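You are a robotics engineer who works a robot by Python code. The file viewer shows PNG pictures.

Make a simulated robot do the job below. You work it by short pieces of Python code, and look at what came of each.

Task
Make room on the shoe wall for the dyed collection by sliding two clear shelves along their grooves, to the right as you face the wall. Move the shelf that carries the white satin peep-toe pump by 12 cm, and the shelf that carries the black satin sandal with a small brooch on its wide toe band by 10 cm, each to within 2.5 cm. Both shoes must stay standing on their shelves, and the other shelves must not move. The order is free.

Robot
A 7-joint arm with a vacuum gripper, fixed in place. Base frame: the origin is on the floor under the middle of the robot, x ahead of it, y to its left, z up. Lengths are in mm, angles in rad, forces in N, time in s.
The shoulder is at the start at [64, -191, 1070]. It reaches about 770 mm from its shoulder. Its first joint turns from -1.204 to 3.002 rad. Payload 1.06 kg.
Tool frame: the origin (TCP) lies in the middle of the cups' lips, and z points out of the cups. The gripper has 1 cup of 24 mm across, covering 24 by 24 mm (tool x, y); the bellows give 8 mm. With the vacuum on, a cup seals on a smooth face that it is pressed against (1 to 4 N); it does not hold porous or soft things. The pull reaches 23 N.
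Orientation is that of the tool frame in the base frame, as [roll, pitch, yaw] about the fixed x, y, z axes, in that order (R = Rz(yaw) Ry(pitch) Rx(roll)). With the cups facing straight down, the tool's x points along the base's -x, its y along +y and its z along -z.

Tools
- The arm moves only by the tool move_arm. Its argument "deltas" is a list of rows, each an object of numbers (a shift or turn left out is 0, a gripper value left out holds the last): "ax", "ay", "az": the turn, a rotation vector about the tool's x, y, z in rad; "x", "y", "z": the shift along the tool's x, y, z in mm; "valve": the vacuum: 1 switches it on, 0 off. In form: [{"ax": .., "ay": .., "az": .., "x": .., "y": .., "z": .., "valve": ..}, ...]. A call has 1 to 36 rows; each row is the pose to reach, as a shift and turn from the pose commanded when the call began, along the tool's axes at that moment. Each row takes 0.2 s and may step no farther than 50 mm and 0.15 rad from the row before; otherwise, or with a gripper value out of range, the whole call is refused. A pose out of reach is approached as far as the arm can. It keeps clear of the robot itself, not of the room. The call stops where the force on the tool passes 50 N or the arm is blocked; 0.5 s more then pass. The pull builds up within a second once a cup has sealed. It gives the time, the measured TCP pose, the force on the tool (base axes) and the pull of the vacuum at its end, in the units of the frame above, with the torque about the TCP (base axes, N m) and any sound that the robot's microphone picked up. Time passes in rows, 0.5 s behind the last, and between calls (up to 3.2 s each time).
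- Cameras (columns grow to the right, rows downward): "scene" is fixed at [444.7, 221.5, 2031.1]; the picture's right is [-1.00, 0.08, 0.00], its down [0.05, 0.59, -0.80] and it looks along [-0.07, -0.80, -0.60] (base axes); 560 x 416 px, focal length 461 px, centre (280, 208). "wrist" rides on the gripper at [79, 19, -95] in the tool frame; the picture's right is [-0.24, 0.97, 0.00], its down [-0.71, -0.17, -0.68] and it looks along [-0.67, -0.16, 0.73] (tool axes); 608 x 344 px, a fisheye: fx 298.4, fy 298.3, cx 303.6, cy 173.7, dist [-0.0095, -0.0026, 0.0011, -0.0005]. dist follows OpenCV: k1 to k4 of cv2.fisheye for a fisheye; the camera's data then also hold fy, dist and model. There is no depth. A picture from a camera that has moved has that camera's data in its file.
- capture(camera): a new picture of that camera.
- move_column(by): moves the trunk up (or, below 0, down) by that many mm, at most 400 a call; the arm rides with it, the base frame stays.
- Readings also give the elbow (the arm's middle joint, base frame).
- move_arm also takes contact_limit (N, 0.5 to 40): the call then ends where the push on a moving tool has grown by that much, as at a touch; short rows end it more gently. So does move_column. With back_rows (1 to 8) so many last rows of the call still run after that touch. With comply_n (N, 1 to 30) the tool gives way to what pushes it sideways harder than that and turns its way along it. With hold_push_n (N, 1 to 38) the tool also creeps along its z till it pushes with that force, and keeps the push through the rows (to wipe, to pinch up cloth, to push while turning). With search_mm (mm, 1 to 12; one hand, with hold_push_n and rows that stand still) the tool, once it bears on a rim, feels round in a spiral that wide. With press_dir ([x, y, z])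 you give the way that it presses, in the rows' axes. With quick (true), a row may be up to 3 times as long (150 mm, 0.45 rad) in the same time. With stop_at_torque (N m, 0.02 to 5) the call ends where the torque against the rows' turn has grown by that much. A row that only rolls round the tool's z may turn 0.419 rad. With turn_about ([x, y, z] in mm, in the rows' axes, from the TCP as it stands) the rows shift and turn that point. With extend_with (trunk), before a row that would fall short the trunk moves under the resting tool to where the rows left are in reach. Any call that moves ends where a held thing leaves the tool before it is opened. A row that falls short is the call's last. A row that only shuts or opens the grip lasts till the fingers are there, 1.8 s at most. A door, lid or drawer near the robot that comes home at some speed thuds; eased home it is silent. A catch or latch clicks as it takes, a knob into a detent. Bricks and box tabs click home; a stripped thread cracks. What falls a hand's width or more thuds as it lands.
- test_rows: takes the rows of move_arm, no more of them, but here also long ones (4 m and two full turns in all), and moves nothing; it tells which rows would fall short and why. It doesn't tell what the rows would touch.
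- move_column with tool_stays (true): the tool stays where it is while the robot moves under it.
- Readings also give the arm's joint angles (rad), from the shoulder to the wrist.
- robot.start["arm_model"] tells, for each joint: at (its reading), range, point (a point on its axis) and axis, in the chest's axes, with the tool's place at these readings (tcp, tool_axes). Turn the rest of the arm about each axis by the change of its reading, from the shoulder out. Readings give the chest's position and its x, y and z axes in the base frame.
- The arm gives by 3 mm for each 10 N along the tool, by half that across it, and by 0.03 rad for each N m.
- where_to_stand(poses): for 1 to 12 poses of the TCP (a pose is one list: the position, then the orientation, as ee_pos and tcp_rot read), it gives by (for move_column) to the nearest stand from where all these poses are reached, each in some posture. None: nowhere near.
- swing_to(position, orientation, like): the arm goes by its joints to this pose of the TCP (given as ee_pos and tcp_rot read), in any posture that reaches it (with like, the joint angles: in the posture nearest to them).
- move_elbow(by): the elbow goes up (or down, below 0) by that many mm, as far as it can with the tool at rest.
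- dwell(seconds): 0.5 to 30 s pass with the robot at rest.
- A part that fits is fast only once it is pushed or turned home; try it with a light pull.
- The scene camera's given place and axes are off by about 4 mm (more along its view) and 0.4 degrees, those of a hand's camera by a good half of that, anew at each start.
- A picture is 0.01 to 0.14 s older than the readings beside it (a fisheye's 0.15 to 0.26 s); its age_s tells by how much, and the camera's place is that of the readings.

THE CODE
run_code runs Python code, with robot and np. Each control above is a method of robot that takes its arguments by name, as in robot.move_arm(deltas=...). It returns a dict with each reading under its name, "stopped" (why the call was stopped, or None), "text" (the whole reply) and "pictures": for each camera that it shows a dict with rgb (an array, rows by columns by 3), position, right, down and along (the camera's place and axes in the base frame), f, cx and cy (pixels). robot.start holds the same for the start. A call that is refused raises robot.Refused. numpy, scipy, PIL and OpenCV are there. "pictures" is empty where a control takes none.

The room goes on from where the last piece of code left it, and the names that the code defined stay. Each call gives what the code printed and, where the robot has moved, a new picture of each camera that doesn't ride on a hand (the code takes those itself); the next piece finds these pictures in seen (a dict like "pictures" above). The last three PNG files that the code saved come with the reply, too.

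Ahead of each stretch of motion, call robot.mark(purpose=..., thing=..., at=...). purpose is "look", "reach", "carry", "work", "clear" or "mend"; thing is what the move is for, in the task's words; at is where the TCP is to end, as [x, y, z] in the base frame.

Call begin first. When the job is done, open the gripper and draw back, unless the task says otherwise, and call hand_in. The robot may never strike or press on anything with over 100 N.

Request:
begin()

```text
The code runs in /workdir/runs/start0.
time: 0.0
ee_pos: [429.7, -287.9, 1264.4]
tcp_rot: [-3.141, 0.004, -3.141]
contact_force: [0.6, -0.5, 0.5]
wrist_torque: [0.01, -0.01, 0.02]
pull: 0.2
joint angles: [0.113, 2.56, 0.922, 1.23, 2.405, -2.011, 0.513]
elbow: [180.7, -340.0, 1309.8]
trunk travel left (down, up): [-365.0, 127.0]
chest position: [46.8, 0.8, 1079.1]
chest axes: [[0.8792, 0.0, -0.4765], [0.0, 1.0, 0.0], [0.4765, 0.0, 0.8792]]
at 0 s; pictures: scene
```

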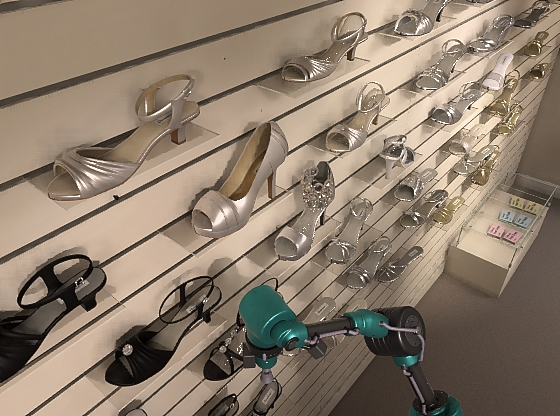

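```python
from PIL import Image
import cv2
print({k:(v if k!='pictures' else None) for k,v in robot.start.items()})
s=robot.capture(camera='scene'); w=robot.capture(camera='wrist')
S0=s['pictures']['scene']; W0=w['pictures']['wrist']
for P in (S0,W0): print({k:v for k,v in P.items() if k!='rgb'})
Image.fromarray(S0['rgb']).resize((1680,1248),Image.LANCZOS).save('s0.png')
Image.fromarray(W0['rgb']).resize((1216,688),Image.LANCZOS).save('w0.png')
```

```text
{'stopped': None, 'text': 'time: 0.0\nee_pos: [429.7, -287.9, 1264.4]\ntcp_rot: [-3.141, 0.004, -3.141]\ncontact_force: [0.6, -0.5, 0.5]\nwrist_torque: [0.01, -0.01, 0.02]\npull: 0.2\njoint angles: [0.113, 2.56, 0.922, 1.23, 2.405, -2.011, 0.513]\nelbow: [180.7, -340.0, 1309.8]\ntrunk travel left (down, up): [-365.0, 127.0]\nchest position: [46.8, 0.8, 1079.1]\nchest axes: [[0.8792, 0.0, -0.4765], [0.0, 1.0, 0.0], [0.4765, 0.0, 0.8792]]', 'time': 0.0, 'ee_pos': [429.7, -287.9, 1264.4], 'tcp_rot': [-3.141, 0.004, -3.141], 'contact_force': [0.6, -0.5, 0.5], 'wrist_torque': [0.01, -0.01, 0.02], 'pull': 0.2, 'joint angles': [0.113, 2.56, 0.922, 1.23, 2.405, -2.011, 0.513], 'elbow': [180.7, -340.0, 1309.8], 'trunk travel left (down, up)': [-365.0, 127.0], 'chest position': [46.8, 0.8, 1079.1], 'chest axes': [[0.8792, 0.0, -0.4765], [0.0, 1.0, 0.0], [0.4765, 0.0, 0.8792]], 'pictures': None, 'arm_model': {'at': [0.11275, 2.56005, 0.92136, 1.22976, 2.40524, -2.0101, 0.51243], 'range': [[-1.15192, 2.96706], [-0.40143, 2.56563], [-2.56563, 2.56563], [0.03491, 2.51327], [-2.86234, 2.86234], [-2.00713, 2.00713], [-3.00197, 3.00197]], 'point': [[20.0, -124.4, 0.0], [20.0, -191.4, 0.0], [11.5, -241.1, 75.1], [7.5, -338.0, 264.9], [43.2, -319.8, 349.5], [161.2, -287.6, 505.6], [187.6, -287.5, 457.4]], 'axis': [[0.0, -1.0, 0.0], [-0.9937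, 0.0, -0.1124], [-0.094, -0.5494, 0.8303], [-0.8287, 0.5053, 0.2406], [0.4885, 0.4434, 0.7515], [0.4306, -0.8716, 0.2344], [0.4791, 0.0007, -0.8777]], 'slides': [False, False, False, False, False, False, False], 'tcp': [248.9, -287.4, 345.0], 'tool_axes': [[-0.8777, 0.0001, -0.4791], [-0.0002, 1.0, 0.0006], [0.4791, 0.0007, -0.8777]]}}
{'position': array([ 444.7,  221.5, 2031.1]), 'right': array([-0.9965,  0.0832,  0.    ]), 'down': array([ 0.0496,  0.5939, -0.803 ]), 'along': array([-0.0668, -0.8003, -0.5959]), 'f': 461.2, 'cx': 280.0, 'cy': 208.0, 'age_s': 0.039}
{'position': array([ 351.1, -268.2, 1359.1]), 'right': array([0.2344, 0.9721, 0.0012]), 'down': array([ 0.7067, -0.1713,  0.6866]), 'along': array([ 0.6676, -0.1601, -0.7271]), 'f': 298.4, 'cx': 303.6, 'cy': 173.7, 'fy': 298.3, 'dist': array([-0.0095, -0.0026,  0.0011, -0.0005]), 'model': 'fisheye', 'age_s': 0.222}
at 0 s; pictures: s0.png, w0.png
```

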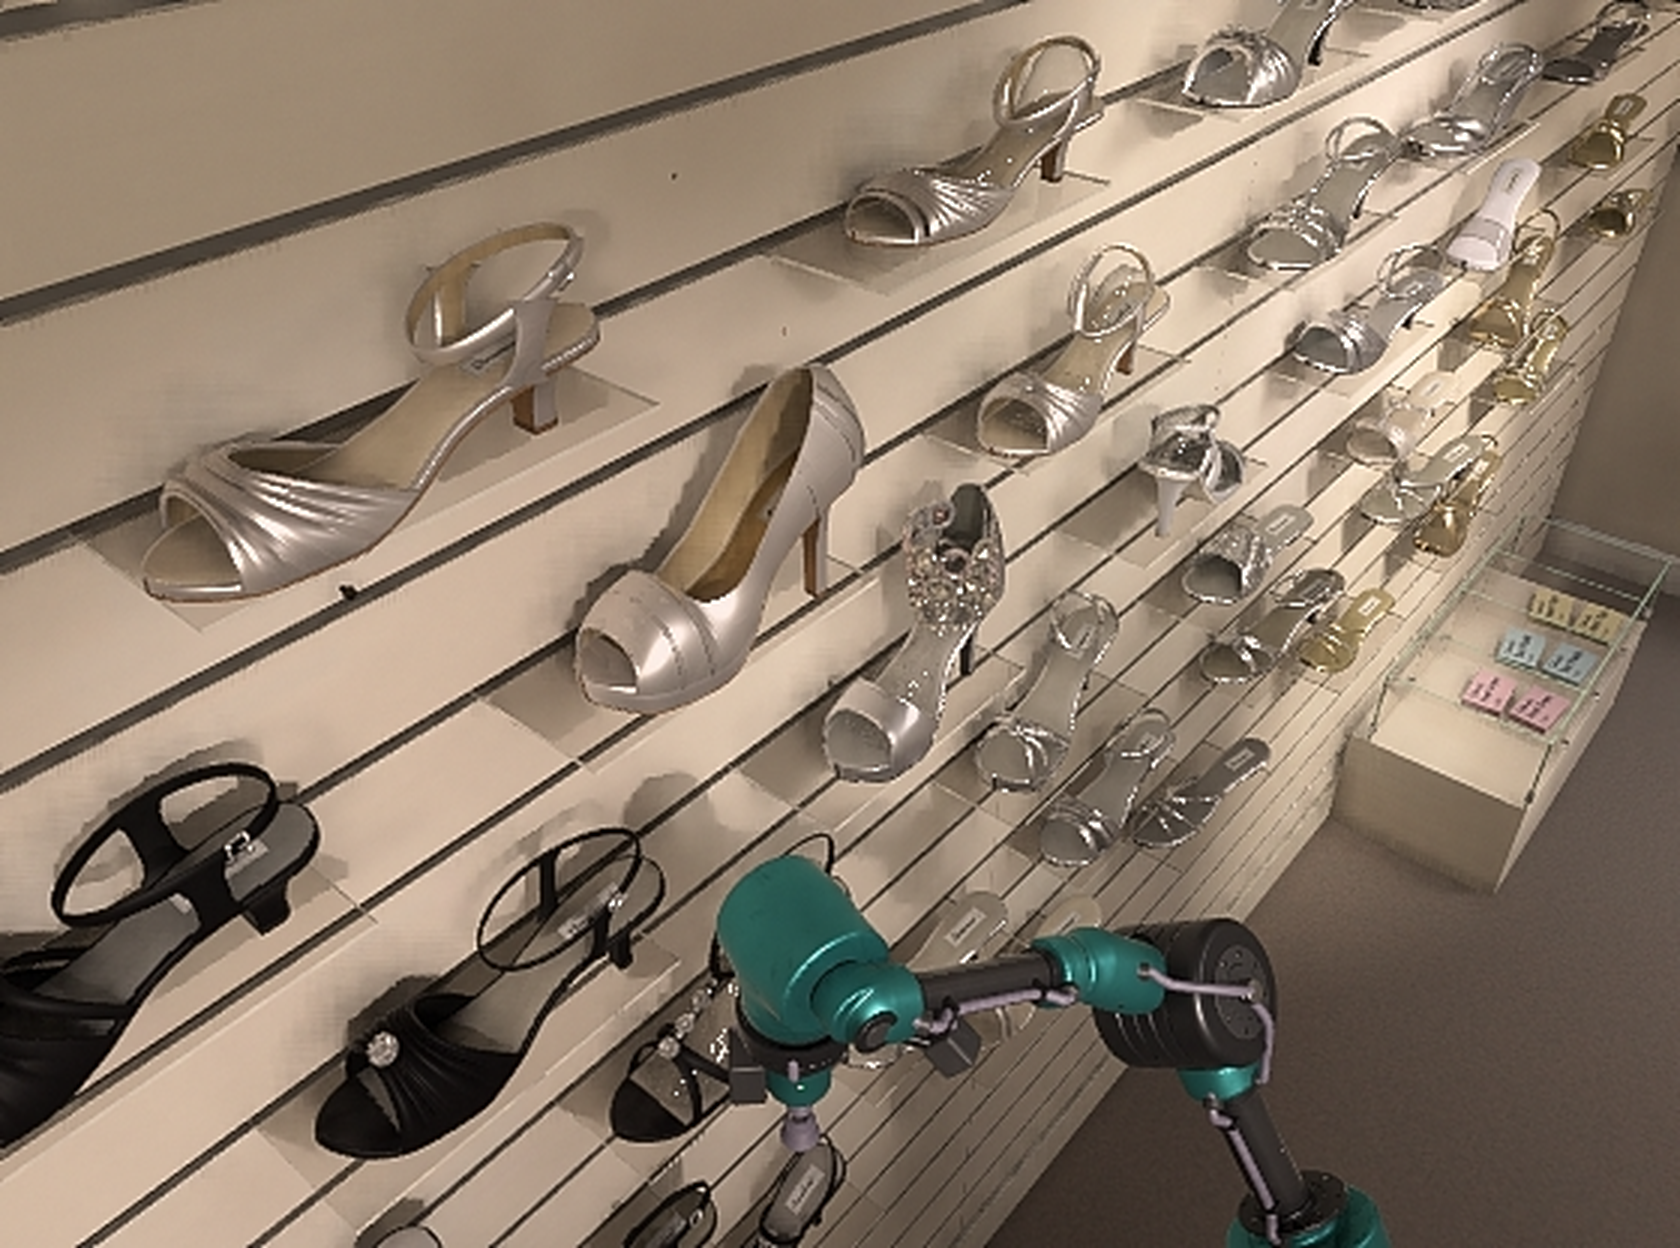

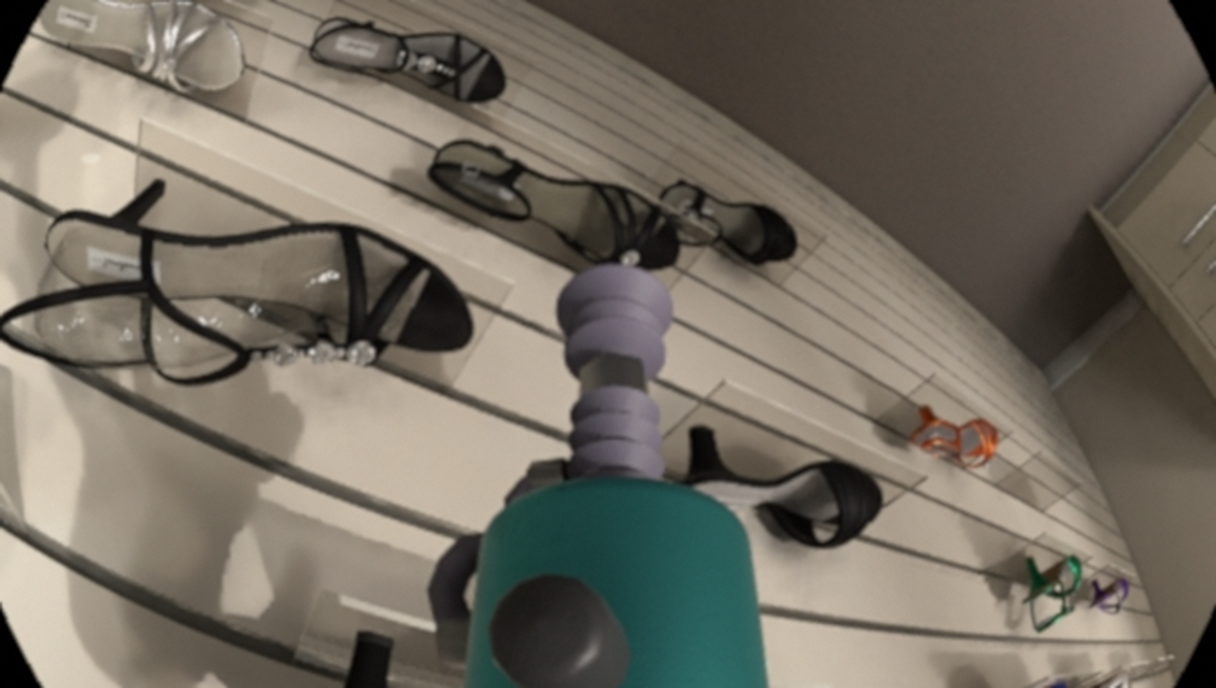

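```python
def ray(P,u,v):
    if P.get('model')=='fisheye':
        K=np.array([[P['f'],0,P['cx']],[0,P['fy'],P['cy']],[0,0,1.]])
        xd=(u-P['cx'])/P['f']; yd=(v-P['cy'])/P['fy']
        td=np.hypot(xd,yd); t=td; k=P['dist']
        for _ in range(20):
            t=td/(1+k[0]*t**2+k[1]*t**4+k[2]*t**6+k[3]*t**8)
        d=np.array([xd/td*np.sin(t),yd/td*np.sin(t),np.cos(t)])
    else:
        d=np.array([(u-P['cx'])/P['f'],(v-P['cy'])/P['f'],1.])
    r=d[0]*np.array(P['right'])+d[1]*np.array(P['down'])+d[2]*np.array(P['along'])
    return r/np.linalg.norm(r)
def proj(P,X):
    X=np.asarray(X,float)-np.array(P['position'])
    x=X@np.array(P['right']);y=X@np.array(P['down']);z=X@np.array(P['along'])
    if P.get('model')=='fisheye':
        r=np.hypot(x,y)+1e-9;t=np.arctan2(r,z);k=P['dist']
        td=t*(1+k[0]*t**2+k[1]*t**4+k[2]*t**6+k[3]*t**8)
        return np.stack([P['cx']+P['f']*td*x/r,P['cy']+P['fy']*td*y/r],-1)
    return np.stack([P['cx']+P['f']*x/z,P['cy']+P['f']*y/z],-1)
def tri(obs):
    A=np.zeros((3,3));b=np.zeros(3)
    for P,u,v in obs:
        d=ray(P,u,v);M=np.eye(3)-np.outer(d,d);A+=M;b+=M@np.array(P['position'])
    X=np.linalg.solve(A,b)
    return X,[np.round(proj(P,X)-[u,v],1) for P,u,v in obs]
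def crop(P,x0,y0,x1,y1,sc,name,grid=10,pts=None,gain=None):
    im=P['rgb'][y0:y1,x0:x1].astype(np.float32)
    if gain: im=np.clip((im-gain[0])*255/(gain[1]-gain[0]),0,255)
    im=cv2.resize(im,None,fx=sc,fy=sc,interpolation=cv2.INTER_CUBIC)
    im=np.ascontiguousarray(np.clip(im,0,255).astype(np.uint8))
    if grid:
        for x in range((x0//grid+1)*grid,x1,grid):
            X=int((x-x0+.5)*sc);cv2.line(im,(X,0),(X,8),(255,255,0),1);cv2.putText(im,str(x),(X-12,20),0,.4,(255,255,0),1)
        for y in range((y0//grid+1)*grid,y1,grid):
            Y=int((y-y0+.5)*sc);cv2.line(im,(0,Y),(8,Y),(255,255,0),1);cv2.putText(im,str(y),(10,Y+4),0,.4,(255,255,0),1)
    if pts is not None:
        for p in pts:
            cv2.circle(im,(int((p[0]-x0+.5)*sc),int((p[1]-y0+.5)*sc)),2,(255,0,0),-1)
    Image.fromarray(im).save(name)
crop(S0,140,110,320,280,7,'a.png')
crop(S0,70,260,270,416,7,'b.png')
crop(W0,0,30,304,344,4,'c.png',grid=20)
```

```text
at 0 s; pictures: a.png, b.png, c.png
```

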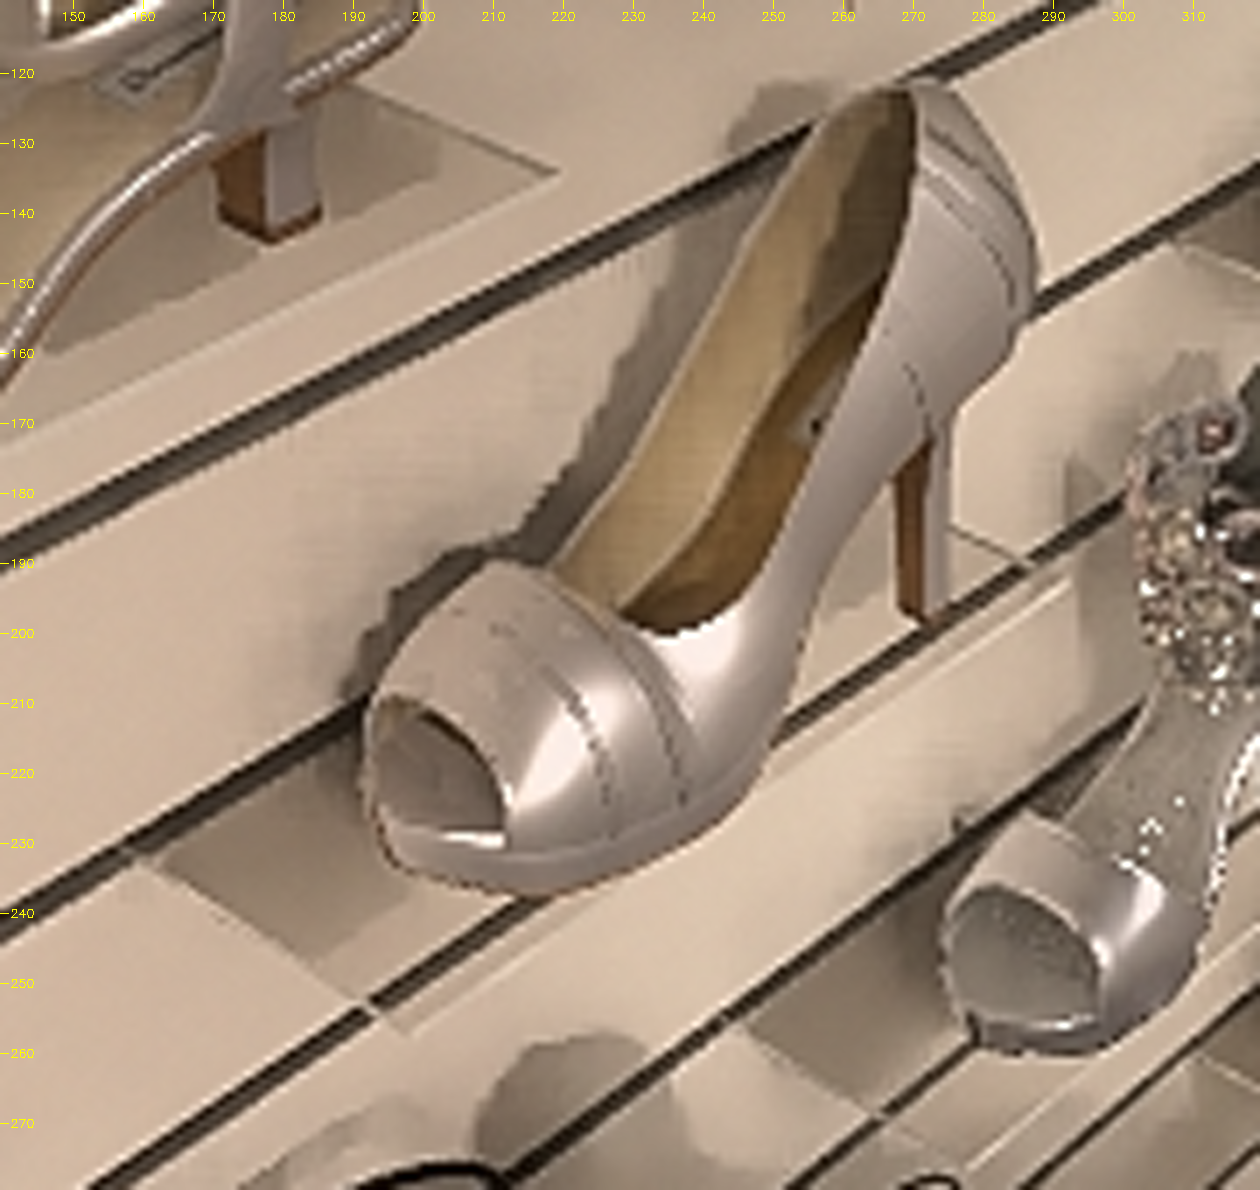

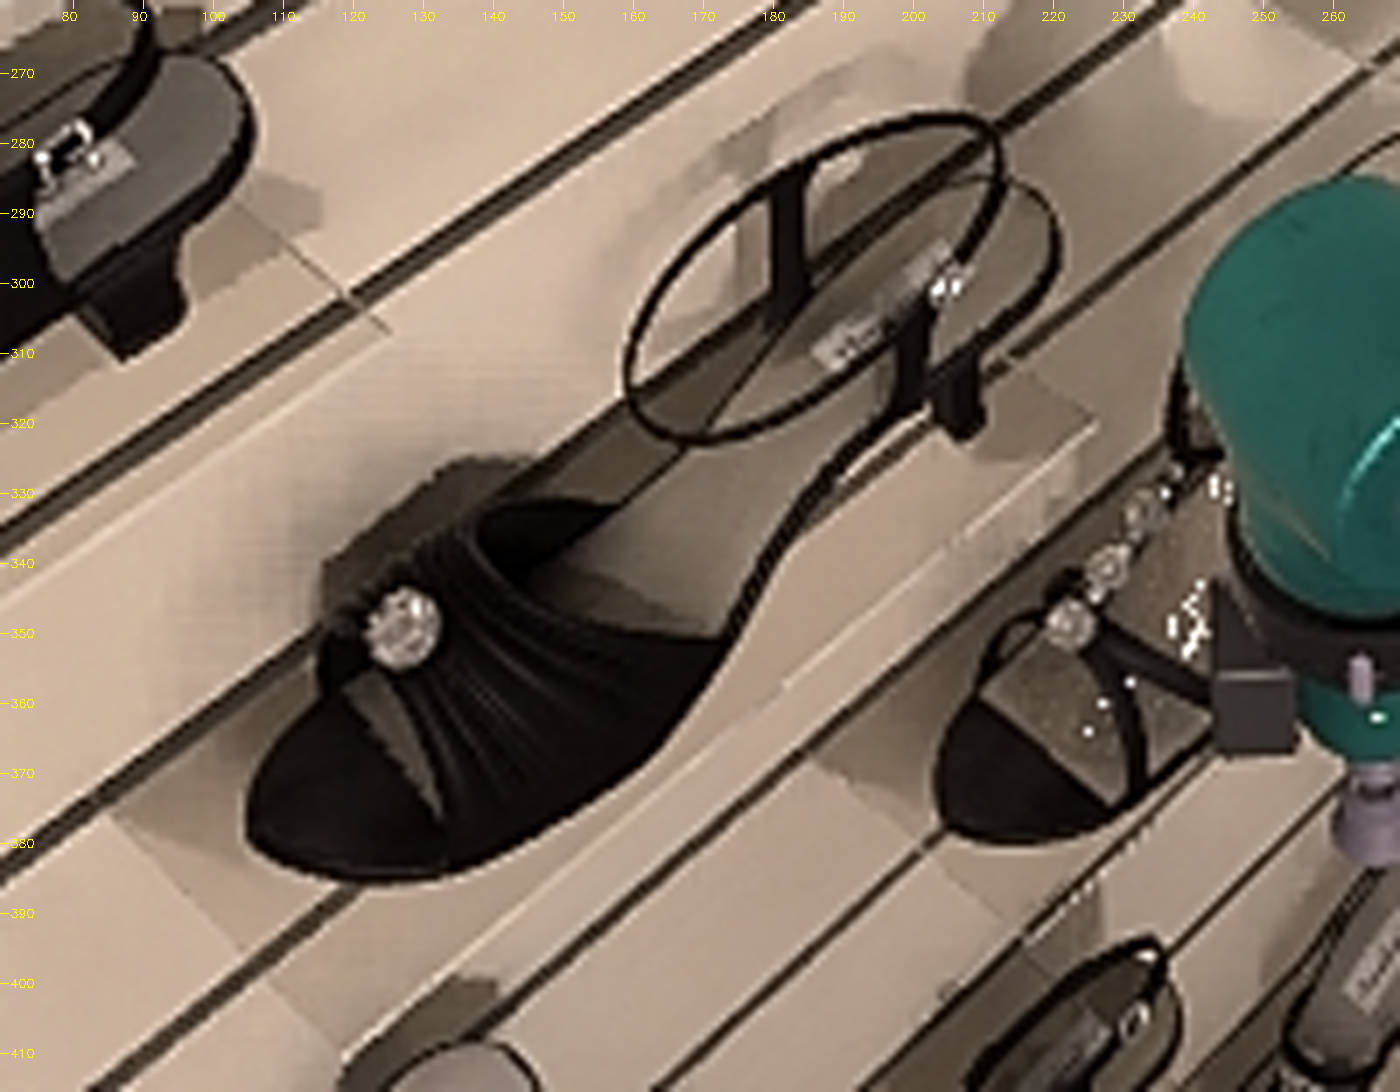

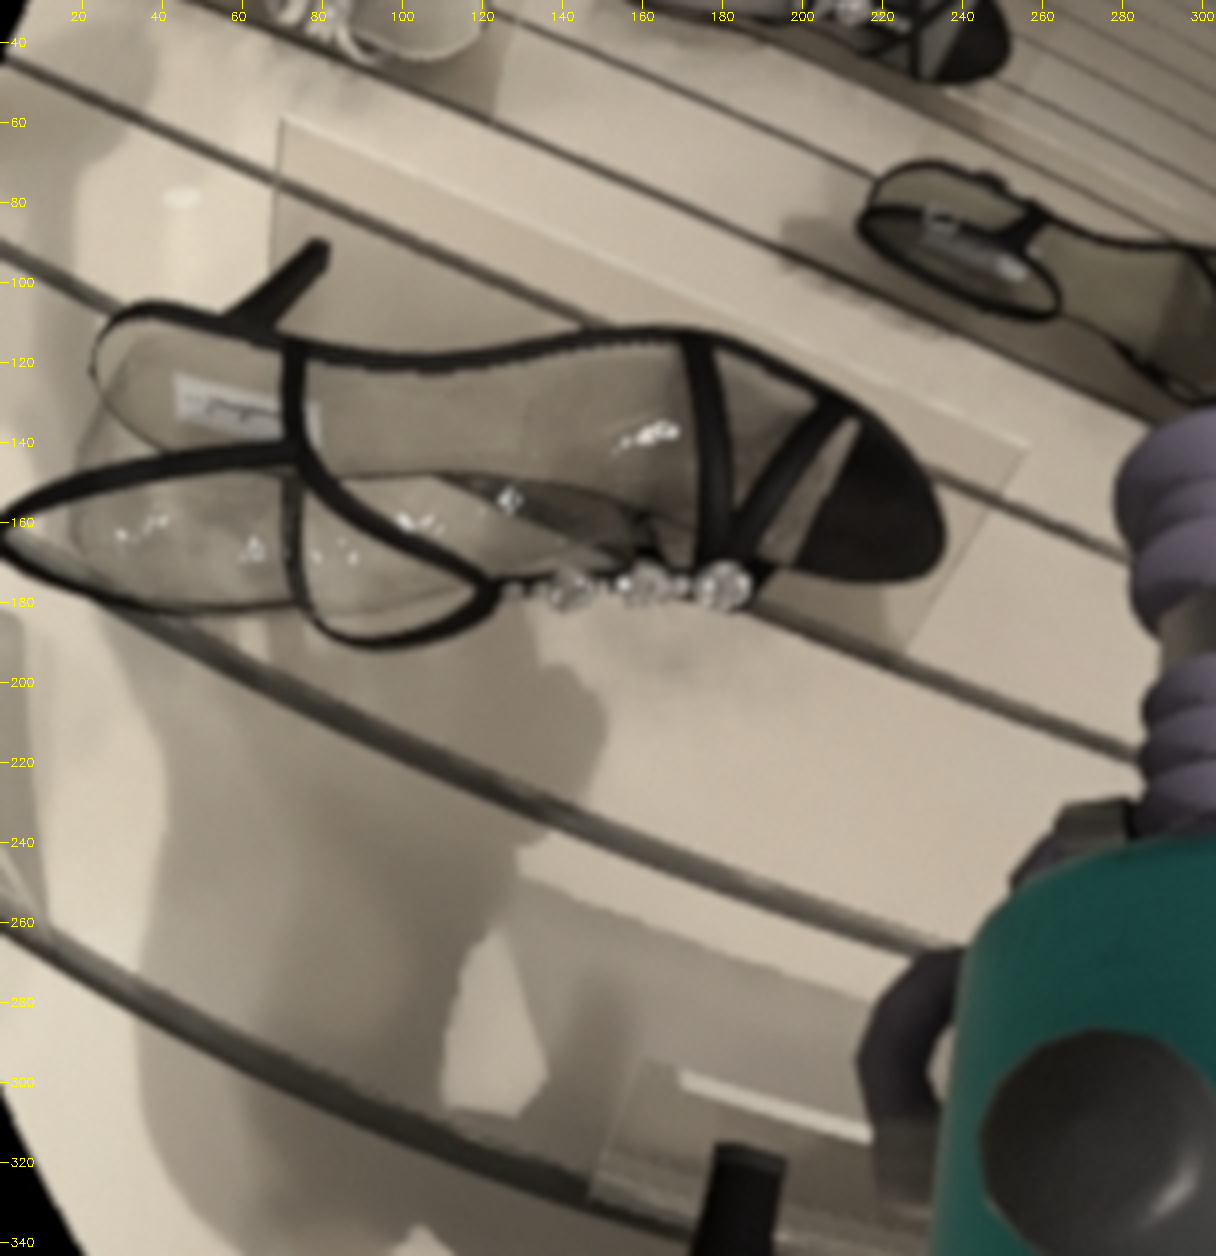

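```python
for n,a,b in [('brooch',(222.4,348.6),(180.2,175.8)),('br2',(227.8,341),(160.5,175.5)),('backleft',(185,368),(224,194)),('heel',(207,321),(187,317)),('frontright',(226.2,320),(160,293))]:
    print(n,tri([(S0,*a),(W0,*b)]))
g=S0['rgb'].astype(float).mean(2)
from scipy.ndimage import map_coordinates
def trace(g,p,q,hw=5,n=60):
    p=np.array(p,float);q=np.array(q,float);d=(q-p)/np.linalg.norm(q-p);nn=np.array([-d[1],d[0]])
    out=[]
    for t in np.linspace(0,1,n):
        c=p+t*(q-p);s=np.linspace(-hw,hw,41);pts=c+s[:,None]*nn
        v=map_coordinates(g,[pts[:,1],pts[:,0]],order=1)
        bg=min(v[:4].mean(),v[-4:].mean());wt=np.clip(bg-v-10,0,None)
        if wt.max()>40 and abs(v[0]-v[-1])<25: out.append(c+nn*(wt@s/wt.sum()))
    return np.array(out)
L={'A':((2,104),(330,4)),'B':((2,187),(45,171)),'B2':((205,106),(278,73)),'C':((2,260),(250,131)),'D':((2,333),(185,214)),'D2':((290,151),(345,118)),'E':((75,333),(188,256)),'F':((25,414),(112,353)),'F2':((215,276),(275,231))}
Ns={}
for k,(p,q) in L.items():
    pts=trace(g,p,q,hw=8)
    if len(pts)<5: print(k,'few');continue
    R=np.array([ray(S0,*x) for x in pts]);n=np.linalg.svd(R)[2][-1];Ns[k]=n
    d=np.cross(n,[0,0,1]);d/=np.linalg.norm(d)
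    print(k,len(pts),d,np.degrees(np.arctan(d[1]/d[0])),np.std(R@n)*461)
```

```text
brooch (array([ 521.58946938, -444.1285785 , 1142.79807481]), [array([-0. , -0.2]), array([ 0.2, -0.1])])
br2 (array([ 508.643075  , -458.49690914, 1151.54260862]), [array([ 0.1, -0.5]), array([ 0.9, -0.4])])
backleft (array([ 613.52140977, -442.7933465 , 1084.62149839]), [array([-0.1, -1. ]), array([ 1.2, -0.9])])
heel (array([ 540.7699703 , -404.94270119, 1289.71259405]), [array([ 0.2, -0.7]), array([ 1.5, -0.6])])
frontright (array([ 502.42042902, -404.8679804 , 1287.42805542]), [array([ 0. , -0.2]), array([ 0.4, -0.1])])
A 56 [ 0.70785407  0.7063587  -0.        ] 44.939416379980095 0.11673545140716601
B 36 [ 0.71880699  0.69520969 -0.        ] 44.04392940152732 0.23930987203747145
B2 46 [-0.72514721 -0.68859387  0.        ] 43.51890458571708 0.3357623569931059
C 54 [ 0.70734515  0.70686833 -0.        ] 44.980681901525216 0.24014619601519382
D 25 [ 0.68983474  0.72396687 -0.        ] 46.38297124516348 1.1051308465252405
D2 13 [-0.72787534 -0.68570948  0.        ] 43.291429447489605 0.09837105009319187
E 42 [-0.70712338 -0.70709018  0.        ] 44.9986547052955 0.14552802191264813
F 35 [-0.70727742 -0.7069361   0.        ] 44.98617151627697 0.07561876872983524
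F2 29 [-0.706571   -0.70764216  0.        ] 45.04339731922409 0.05056737160979029
at 0 s; pictures: none, as the robot has not moved
```

```python
ea=np.array([-1,-1,0])/2**.5; eb=np.array([1,-1,0])/2**.5; ez=np.array([0,0,1.])
def toW(X): X=np.asarray(X,float);return np.stack([X@ea,X@eb,X@ez],-1)
def toB(a,b,z): return a*ea+b*eb+z*ez
def onb(P,u,v,b):
    d=ray(P,u,v);o=np.array(P['position']);return toW(o+d*(b-o@eb)/(d@eb))
def onz(P,u,v,z):
    d=ray(P,u,v);o=np.array(P['position']);return toW(o+d*(z-o[2])/d[2])
np.set_printoptions(precision=1,suppress=True)
gw=W0['rgb'].astype(float).mean(2)
LW={'w1':((50,194),(225,267)),'w0':((20,268),(140,322)),'w2':((195,183),(280,217)),'w3':((3,46),(60,72))}
for b in (740,745,750,755):
    print('b',b)
    print({k:round(np.median([onb(S0,*x,b)[2] for x in trace(g,*L[k],hw=8)]),1) for k in L})
    print({k:round(np.median([onb(W0,*x,b)[2] for x in trace(gw,*LW[k],hw=12)]),1) for k in LW})
print('cam',toW(S0['position']),'tcp',toW(robot.start['ee_pos']),'shoulder',toW([64,-191,1070]),'elbow',toW(robot.start['elbow']))
for n,p in [('pump bl',(158.5,232.5)),('black bl',(85,376))]:
    print(n,onb(S0,*p,750))
```

```text
b 740
{'A': np.float64(1805.4), 'B': np.float64(1705.0), 'B2': np.float64(1704.9), 'C': np.float64(1604.2), 'D': np.float64(1503.3), 'D2': np.float64(1503.0), 'E': np.float64(1402.4), 'F': np.float64(1301.3), 'F2': np.float64(1300.9)}
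{'w1': np.float64(1195.5), 'w0': np.float64(1294.4), 'w2': np.float64(1096.3), 'w3': np.float64(996.5)}
b 745
{'A': np.float64(1803.4), 'B': np.float64(1702.2), 'B2': np.float64(1702.1), 'C': np.float64(1600.5), 'D': np.float64(1498.8), 'D2': np.float64(1498.5), 'E': np.float64(1397.0), 'F': np.float64(1295.0), 'F2': np.float64(1294.7)}
{'w1': np.float64(1192.8), 'w0': np.float64(1293.3), 'w2': np.float64(1092.0), 'w3': np.float64(990.5)}
b 750
{'A': np.float64(1801.5), 'B': np.float64(1699.4), 'B2': np.float64(1699.3), 'C': np.float64(1596.8), 'D': np.float64(1494.2), 'D2': np.float64(1494.0), 'E': np.float64(1391.6), 'F': np.float64(1288.7), 'F2': np.float64(1288.4)}
{'w1': np.float64(1190.1), 'w0': np.float64(1292.3), 'w2': np.float64(1087.6), 'w3': np.float64(984.5)}
b 755
{'A': np.float64(1799.5), 'B': np.float64(1696.6), 'B2': np.float64(1696.5), 'C': np.float64(1593.2), 'D': np.float64(1489.7), 'D2': np.float64(1489.4), 'E': np.float64(1386.2), 'F': np.float64(1282.4), 'F2': np.float64(1282.1)}
{'w1': np.float64(1187.4), 'w0': np.float64(1291.2), 'w2': np.float64(1083.3), 'w3': np.float64(978.5)}
cam [-471.1  157.8 2031.1] tcp [-100.3  507.4 1264.4] shoulder [  89.8  180.3 1070. ] elbow [ 112.6  368.2 1309.8]
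pump bl [-116.4  750.  1490.4]
black bl [-323.9  750.  1280.9]
at 0 s; pictures: none, as the robot has not moved
```

```python
from scipy.spatial.transform import Rotation as Rot
def topview(P,z,a0,a1,b0,b1,sc,name,gain=None):
    A,Bb=np.meshgrid(np.arange(a0,a1,1/sc),np.arange(b1,b0,-1/sc))
    X=A[...,None]*ea+Bb[...,None]*eb+z*ez
    uv=proj(P,X).astype(np.float32)
    im=cv2.remap(P['rgb'],uv[...,0],uv[...,1],cv2.INTER_CUBIC)
    if gain: im=np.clip((im.astype(float)-gain[0])*255/(gain[1]-gain[0]),0,255).astype(np.uint8)
    im=np.ascontiguousarray(im)
    for a in range((a0//20+1)*20,a1,20):
        x=int((a-a0)*sc);cv2.line(im,(x,0),(x,8),(255,255,0),1);cv2.putText(im,str(a),(x-14,20),0,.4,(255,255,0),1)
        cv2.line(im,(x,im.shape[0]-8),(x,im.shape[0]),(255,255,0),1)
    for b in range((b0//20+1)*20,b1,20):
        y=int((b1-b)*sc);cv2.line(im,(0,y),(8,y),(255,255,0),1);cv2.putText(im,str(b),(10,y+4),0,.4,(255,255,0),1)
    if name: Image.fromarray(im).save(name)
    return im
topview(S0,1288,-380,100,600,780,3,'a.png',gain=(40,230))
topview(S0,1492,-160,380,600,780,3,'b.png',gain=(40,230))
crop(S0,225,275,435,416,6,'c.png')
for n,p,z in [('pump bl',(158.5,232.5),1492),('pump fl',(198,257.3),1492),('pump fr',(291.5,192),1492),('black bl',(85,376),1288),('black fr',(226.2,320),1288),('left black fr',(125.5,307),1390),('silver bl',(244,255),1390),('white sandal bl',(306.5,144),1492)]:
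    print(n,onz(S0,*p,z))
def Rtool(yaw=0,pitch=0,roll=0):
    # z toward the wall, yawed toward +a by yaw, pitched down by pitch; roll 0: tool x = +a, roll 90: tool x up
    z=np.cos(pitch)*(np.cos(yaw)*eb+np.sin(yaw)*ea)-np.sin(pitch)*ez
    x0=np.cos(yaw)*ea-np.sin(yaw)*eb; up=np.cross(x0,z)
    x=np.cos(roll)*x0+np.sin(roll)*up
    return np.stack([x,np.cross(z,x),z],1)
def pose(a,b,z,R): return list(toB(a,b,z))+list(Rot.from_matrix(R).as_euler('xyz'))
print(Rtool(0,0,np.pi/2))
for pit in (0,15,30):
  for yaw in (0,-10):
    R=Rtool(np.radians(yaw),np.radians(pit),np.radians(45))
    r=robot.where_to_stand(poses=[pose(-355,680,1288,R),pose(-235,680,1288,R),pose(-145,680,1492,R),pose(-5,680,1492,R)])
    print(pit,yaw,r['text'])
```

```text
pump bl [-117.5  748.2 1492. ]
pump fl [-115.5  642.8 1492. ]
pump fr [ 141.1  644.7 1492. ]
black bl [-325.3  744.4 1288. ]
black fr [ -69.6  641.  1288. ]
left black fr [-221.5  735.1 1390. ]
silver bl [  17.4  667.7 1390. ]
white sandal bl [ 322.8  745.6 1492. ]
[[-0.  -0.7  0.7]
 [-0.  -0.7 -0.7]
 [ 1.  -0.   0. ]]
0 0 by: None
0 -10 by: None
15 0 by: None
15 -10 by: None
30 0 by: None
30 -10 by: None
at 0 s; pictures: scene, a.png, b.png, c.png
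```

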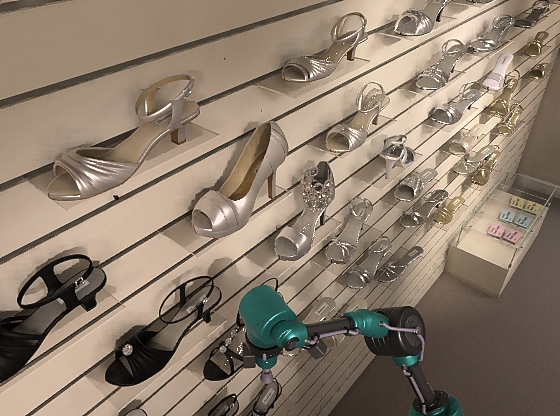

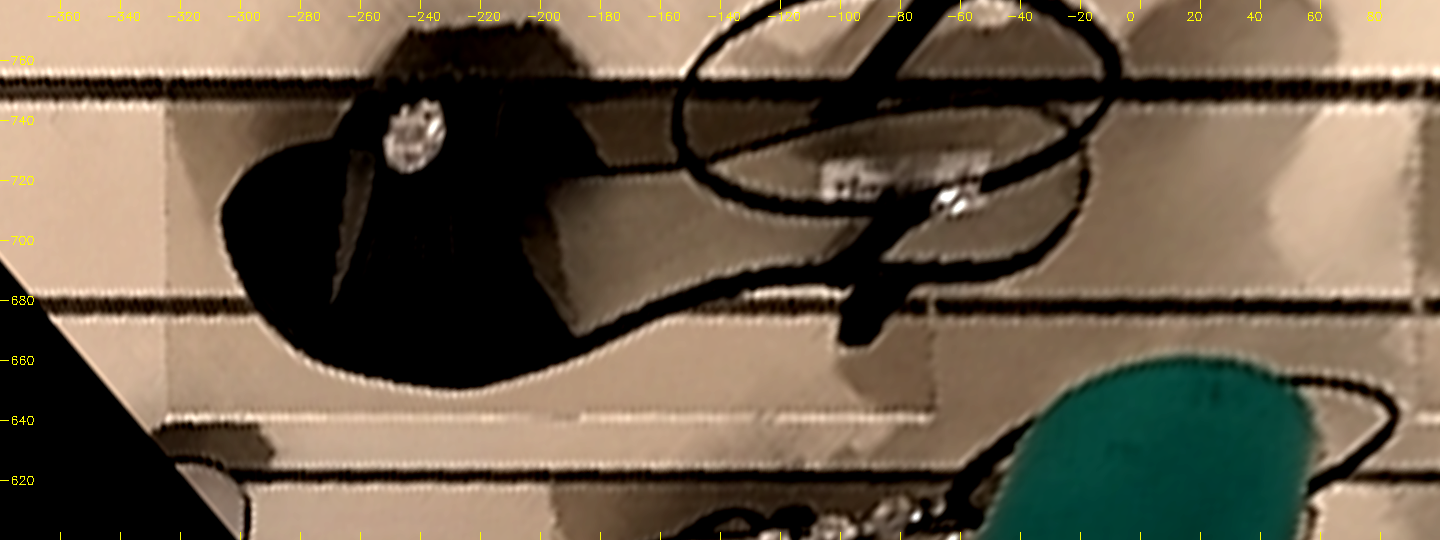

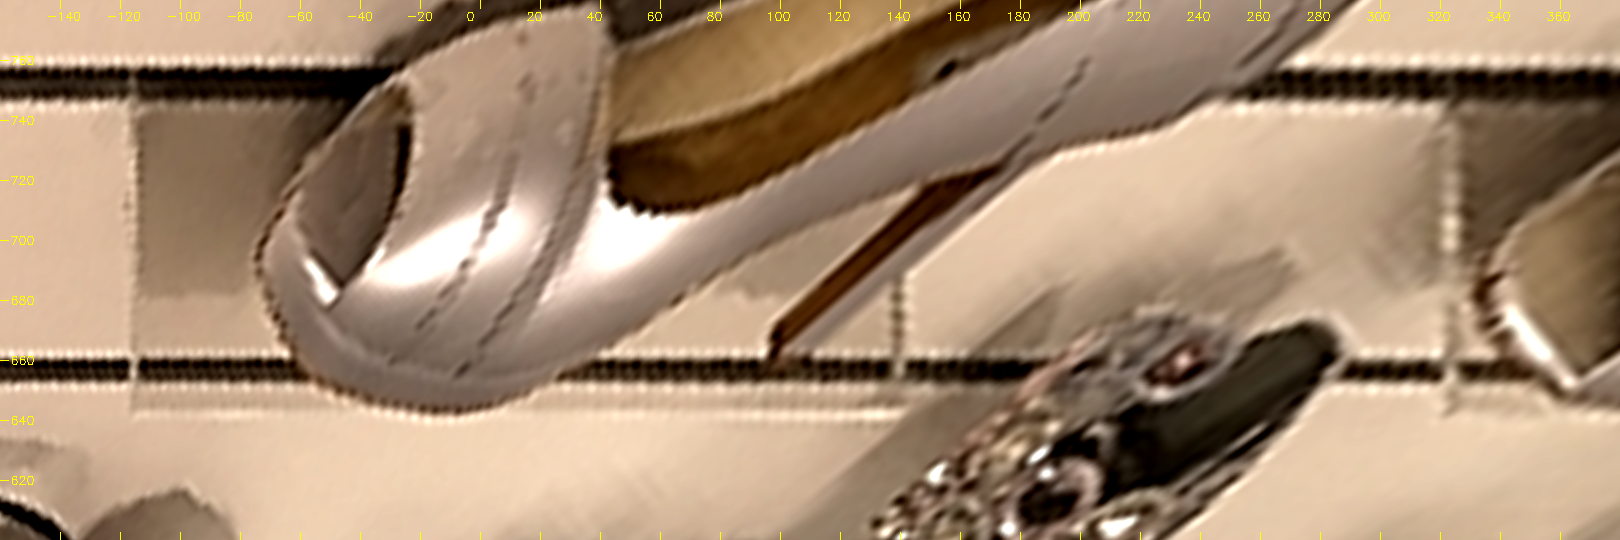

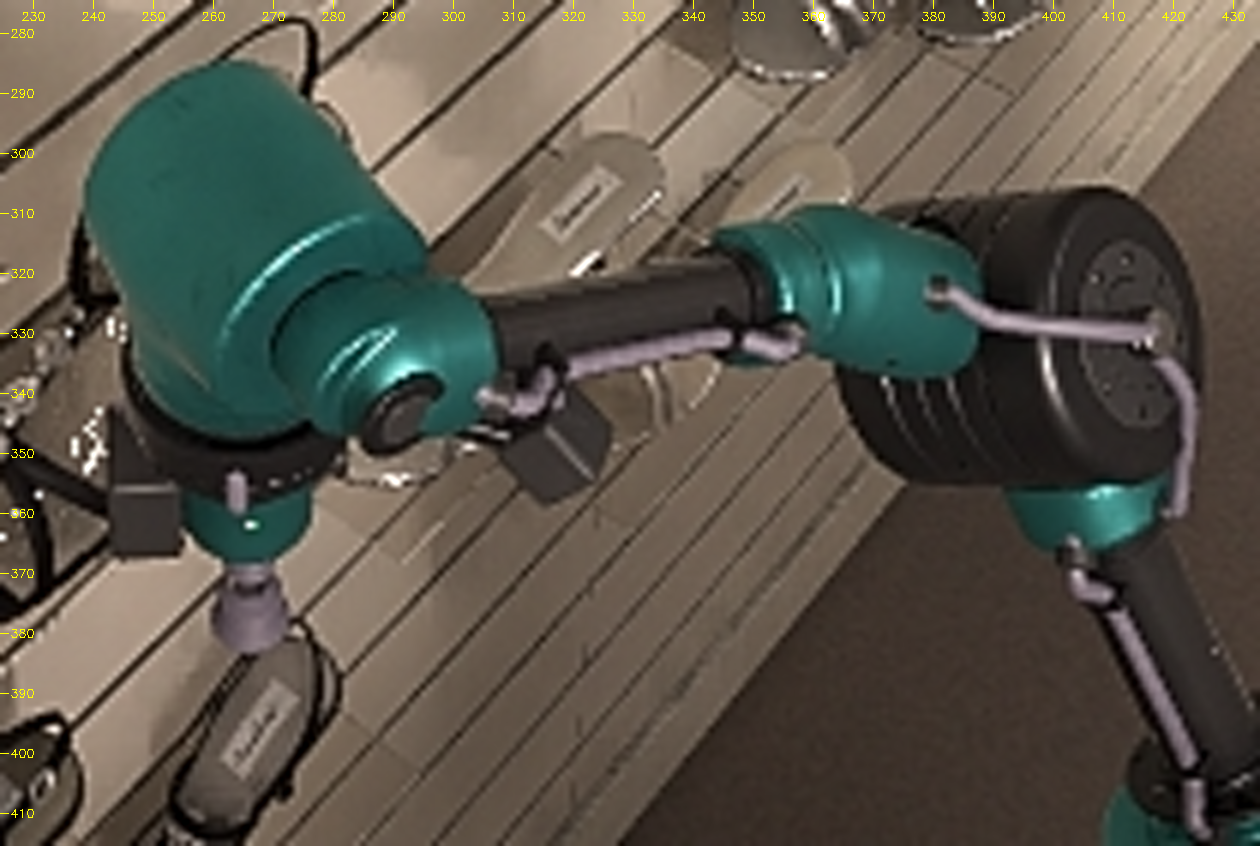

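```python
AM=robot.start['arm_model']
def fk(q,rd):
    C=np.array(rd['chest axes']).T;c=np.array(rd['chest position'])
    R=np.eye(3);t=np.zeros(3);pts=[]
    for i in range(7):
        p=np.array(AM['point'][i]);ax=np.array(AM['axis'][i]);ax/=np.linalg.norm(ax)
        pts.append(C@(R@p+t)+c)
        Ri=Rot.from_rotvec(ax*(q[i]-AM['at'][i])).as_matrix()
        t=t+R@(p-Ri@p);R=R@Ri
    return C@(R@np.array(AM['tcp'])+t)+c, C@R@np.array(AM['tool_axes']).T, np.array(pts)
p,R,pts=fk(robot.start['joint angles'],robot.start);print(p,R,pts,sep='\n')
print([np.linalg.norm(pts[i]-pts[j]) for i,j in ((1,3),(3,5),(1,5))],np.linalg.norm(p-pts[5]))
for nm,a,z in (('black0',-350,1288),('black1',-235,1288),('pump0',-142,1492),('pump1',-5,1492)):
  for pit in (-15,0,15):
    print(nm,pit,[(yaw,robot.where_to_stand(poses=[pose(a,672,z,Rtool(np.radians(yaw),np.radians(pit),np.radians(45)))])['text']) for yaw in (0,-15,-30)])
```

```text
[ 429.8 -286.6 1264. ]
[[-1.  0.  0.]
 [ 0.  1.  0.]
 [-0.  0. -1.]]
[[  64.4 -123.6 1069.6]
 [  64.4 -190.6 1069.6]
 [  92.7 -240.3 1139.7]
 [ 179.5 -337.2 1308.5]
 [ 251.2 -319.  1365.9]
 [ 429.3 -286.7 1447. ]
 [ 429.5 -286.6 1392. ]]
[np.float64(303.02306311924093), np.float64(290.0079422331799), np.float64(533.6754875368003)] 182.9895983017984
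black0 -15 [(0, 'by: None'), (-15, 'by: 0.0'), (-30, 'by: 0.0')]
black0 0 [(0, 'by: None'), (-15, 'by: 0.0'), (-30, 'by: 0.0')]
black0 15 [(0, 'by: None'), (-15, 'by: None'), (-30, 'by: 100.0')]
black1 -15 [(0, 'by: 0.0'), (-15, 'by: 0.0'), (-30, 'by: 0.0')]
black1 0 [(0, 'by: 0.0'), (-15, 'by: 0.0'), (-30, 'by: 0.0')]
black1 15 [(0, 'by: 100.0'), (-15, 'by: 100.0'), (-30, 'by: 100.0')]
pump0 -15 [(0, 'by: 100.0'), (-15, 'by: 100.0'), (-30, 'by: 100.0')]
pump0 0 [(0, 'by: 100.0'), (-15, 'by: 100.0'), (-30, 'by: 100.0')]
pump0 15 [(0, 'by: 100.0'), (-15, 'by: 100.0'), (-30, 'by: 100.0')]
pump1 -15 [(0, 'by: 100.0'), (-15, 'by: 100.0'), (-30, 'by: 100.0')]
pump1 0 [(0, 'by: 100.0'), (-15, 'by: 100.0'), (-30, 'by: 100.0')]
pump1 15 [(0, 'by: 100.0'), (-15, 'by: 100.0'), (-30, 'by: 100.0')]
at 0 s; pictures: scene
```

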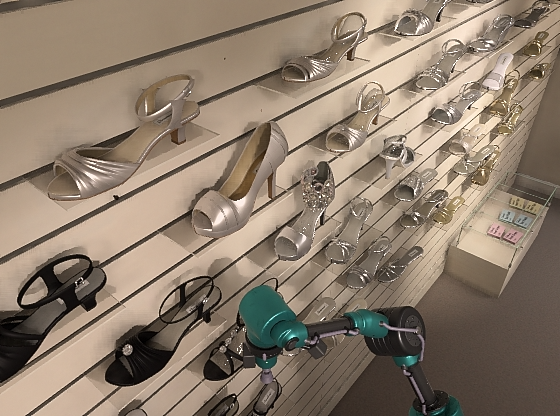

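```python
for b in (665,675,690):
  for pit in (-8,0,8):
    print(b,pit,[(yaw,robot.where_to_stand(poses=[pose(-348,b,1288,Rtool(np.radians(yaw),np.radians(pit),np.radians(45)))])['text']) for yaw in (0,-4,-8,-12)])
R0=Rot.from_euler('xyz',robot.start['tcp_rot']).as_matrix();p0=np.array(robot.start['ee_pos'])
pts=[]
for z,r in ((0,12),(-10,10),(-20,8),(-30,7),(-40,7),(-50,7),(-60,18),(-80,18)):
    for t in np.linspace(-np.pi/2,np.pi/2,13)+0.236:
        pts.append(proj(W0,p0+R0@[r*np.cos(t),r*np.sin(t),z]))
crop(W0,200,110,410,344,5,'a.png',grid=20,pts=pts)
print(onz(S0,125.5,307,1492))
```

```text
665 -8 [(0, 'by: None'), (-4, 'by: 0.0'), (-8, 'by: 0.0'), (-12, 'by: 0.0')]
665 0 [(0, 'by: None'), (-4, 'by: 0.0'), (-8, 'by: 0.0'), (-12, 'by: 0.0')]
665 8 [(0, 'by: None'), (-4, 'by: None'), (-8, 'by: None'), (-12, 'by: 0.0')]
675 -8 [(0, 'by: None'), (-4, 'by: 0.0'), (-8, 'by: 0.0'), (-12, 'by: 0.0')]
675 0 [(0, 'by: None'), (-4, 'by: None'), (-8, 'by: 0.0'), (-12, 'by: 0.0')]
675 8 [(0, 'by: None'), (-4, 'by: None'), (-8, 'by: None'), (-12, 'by: 100.0')]
690 -8 [(0, 'by: None'), (-4, 'by: None'), (-8, 'by: 0.0'), (-12, 'by: 0.0')]
690 0 [(0, 'by: None'), (-4, 'by: None'), (-8, 'by: None'), (-12, 'by: 0.0')]
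690 8 [(0, 'by: None'), (-4, 'by: None'), (-8, 'by: None'), (-12, 'by: None')]
[-261.2  643.3 1492. ]
at 0 s; pictures: scene, a.png
```

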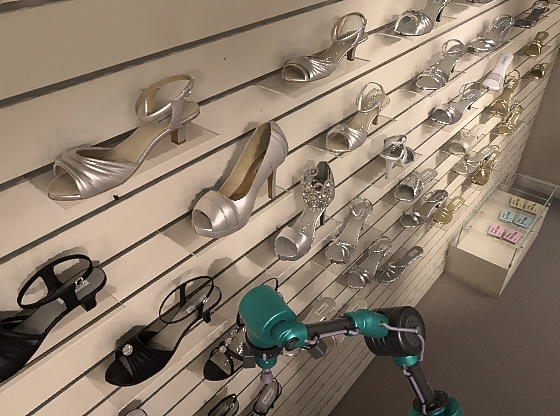

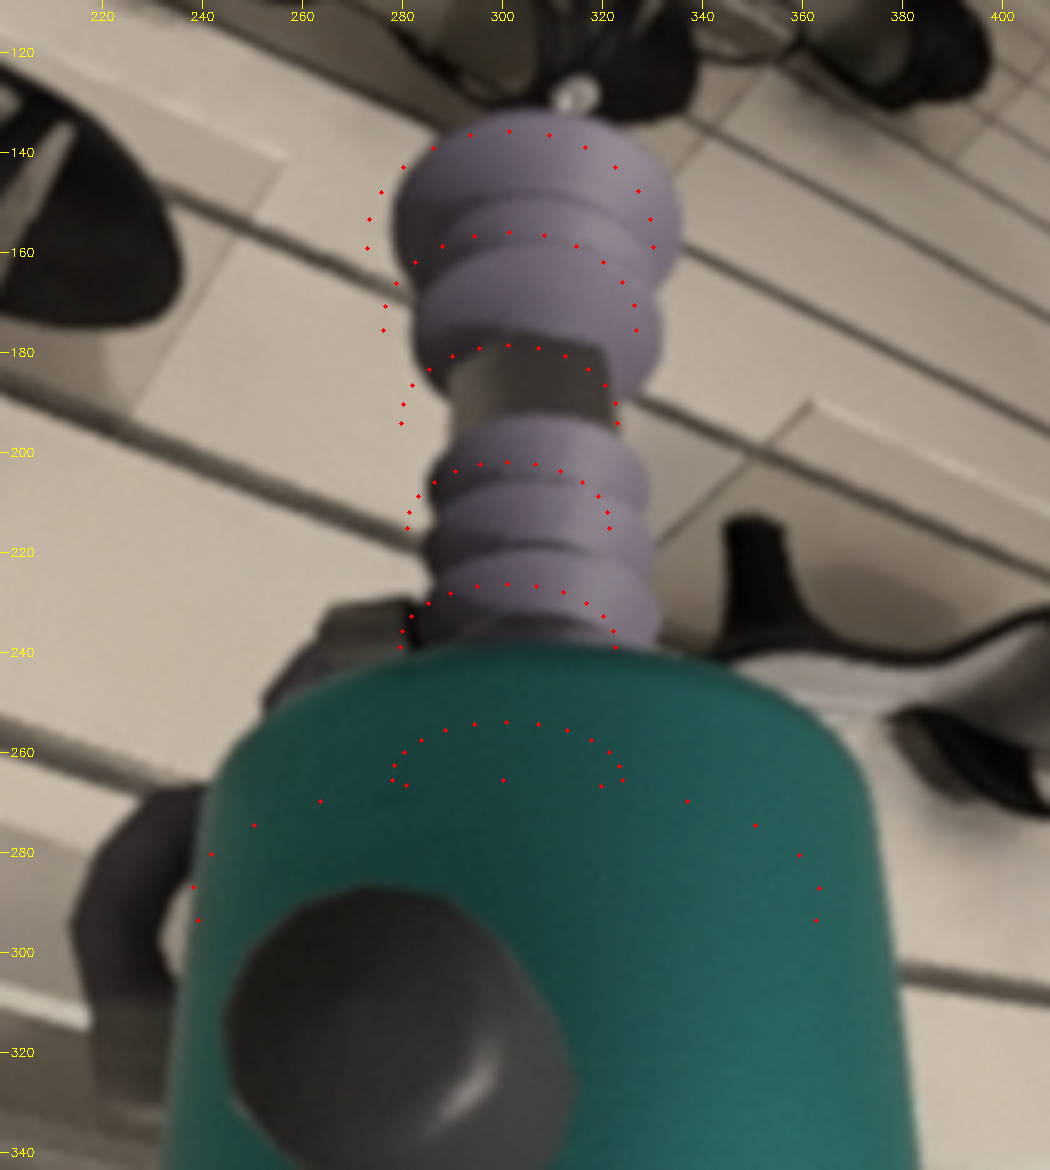

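```python
from scipy.spatial.transform import Slerp
from scipy.optimize import least_squares
np.set_printoptions(precision=2,suppress=True)
cmd=[p0.copy(),R0.copy()]
def rows_to(wps,start=None):
    ps,Rs=start or cmd
    out=[]
    for p,R in wps:
        d=Rs.T@(p-ps);rv=Rot.from_matrix(Rs.T@R).as_rotvec()
        out.append(dict(x=float(d[0]),y=float(d[1]),z=float(d[2]),ax=float(rv[0]),ay=float(rv[1]),az=float(rv[2])))
    return out
def seg(pa,Ra,pb,Rb,n,ease=False):
    sl=Slerp([0,1],Rot.from_matrix([Ra,Rb]));T=np.arange(1,n+1)/n
    if ease: T=0.5*T+0.5*(3*T**2-2*T**3)
    return [(pa+t*(pb-pa),sl(min(t,1)).as_matrix()) for t in T]
rng=np.array(AM['range'])
def ik(p,R,q0,rd):
    def f(q):
        pp,RR,_=fk(q,rd)
        return np.r_[pp-p,200*Rot.from_matrix(RR.T@R).as_rotvec(),2*(q-q0)]
    s=least_squares(f,np.clip(q0,rng[:,0]+1e-4,rng[:,1]-1e-4),bounds=(rng[:,0],rng[:,1]))
    return s.x,np.linalg.norm(s.fun[:6])
for roll in (-30,0,30,60):
    Rb=Rtool(np.radians(-8),0,np.radians(roll))
    wps=seg(p0,R0,toB(-345,612,1288),Rb,20,True)+seg(toB(-345,612,1288),Rb,toB(-348,672,1288),Rb,3)+seg(toB(-348,672,1288),Rb,toB(-236,672,1288),Rb,4)
    print(roll,np.linalg.norm(Rot.from_matrix(R0.T@Rb).as_rotvec()),robot.test_rows(deltas=rows_to(wps))['text'])
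    q=np.array(robot.start['joint angles'])
    for i,(p,R) in enumerate(wps):
        q,e=ik(p,R,q,robot.start)
        if i in (9,19,22,26): print('  ',i,q,round(e,1),toW(fk(q,robot.start)[2][3]))
```

```text
-30 1.607406490069989 would fall short: row 7, 8, 9, 10, 11, 12, 13, 14, 15, 16, 17, 18, 19, 20, 21, 22, 23, 24, 25 (row 7: joint 2, 6 at its end (1 is at the shoulder); short by 9.0 mm and 0.052 rad; another posture of the arm reaches the last pose; with extend_with the robot looks for a place from which the rows are in reach)
   9 [-0.36  2.57  1.51  1.51  1.3  -1.92  0.52] 12.9 [  44.07  423.84 1244.13]
   19 [-0.62  2.57  1.37  1.53  0.34 -1.42  0.46] 48.2 [  16.13  452.39 1181.14]
   22 [-0.66  2.57  1.36  1.34  0.31 -1.23  0.43] 52.4 [  13.31  455.3  1171.7 ]
   26 [-0.59  2.44  1.37  1.49  0.37 -1.43  0.38] 0.0 [  54.62  460.71 1179.08]
0 1.7688760248846904 would fall short: row 3, 4, 5, 6, 7, 8, 9, 10, 11, 12, 13, 14, 15, 16, 17, 18, 19, 20, 21, 22, 23, 24, 25, 26 (row 3: joint 2, 6 at its end (1 is at the shoulder); short by 7.0 mm and 0.035 rad; another posture of the arm reaches the last pose; with extend_with the robot looks for a place from which the rows are in reach)
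   9 [-0.37  2.57  1.5   1.53  1.27 -1.99  0.28] 25.6 [  42.4   425.52 1241.32]
   19 [-0.62  2.57  1.37  1.53  0.34 -1.42 -0.07] 48.2 [  16.13  452.39 1181.12]
   22 [-0.66  2.57  1.36  1.34  0.31 -1.23 -0.09] 52.5 [  13.3   455.3  1171.69]
   26 [-0.59  2.44  1.37  1.49  0.37 -1.43 -0.15] 0.0 [  54.61  460.72 1179.07]
30 2.0238820341319026 would fall short: row 2, 3, 4, 5, 6, 7, 8, 9, 10, 11, 12, 13, 14, 15, 16, 17, 18, 19, 20, 21, 22, 23, 24, 25, 26 (row 2: joint 2, 6 at its end (1 is at the shoulder); short by 11.0 mm and 0.07 rad; another posture of the arm reaches the last pose; with extend_with the robot looks for a place from which the rows are in reach)
   9 [-0.34  2.57  1.43  1.55  1.27 -2.01  0.03] 39.1 [  45.14  423.02 1245.54]
   19 [-0.62  2.57  1.37  1.53  0.34 -1.42 -0.59] 48.2 [  16.13  452.39 1181.12]
   22 [-0.66  2.57  1.36  1.34  0.31 -1.23 -0.61] 52.4 [  13.3   455.31 1171.68]
   26 [-0.59  2.44  1.37  1.49  0.37 -1.43 -0.67] 0.0 [  54.61  460.72 1179.05]
60 2.3390818553961785 would fall short: row 1, 2, 3, 4, 5, 6, 7, 8, 9, 10, 11, 12, 13, 14, 15, 16, 17, 18, 19, 20, 21, 22, 23, 24, 25, 26, 27 (row 1: joint 2, 6 at its end (1 is at the shoulder); short by 6.0 mm and 0.052 rad; another posture of the arm reaches the last pose; with extend_with the robot looks for a place from which the rows are in reach)
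   9 [-0.3   2.57  1.34  1.58  1.29 -2.01 -0.21] 55.0 [  49.68  419.06 1251.92]
   19 [-0.62  2.57  1.37  1.53  0.34 -1.42 -1.11] 48.2 [  16.12  452.39 1181.11]
   22 [-0.66  2.57  1.36  1.34  0.31 -1.23 -1.14] 52.4 [  13.3   455.31 1171.67]
   26 [-0.59  2.44  1.37  1.49  0.37 -1.43 -1.19] 0.0 [  54.63  460.73 1179.04]
at 0 s; pictures: scene
```

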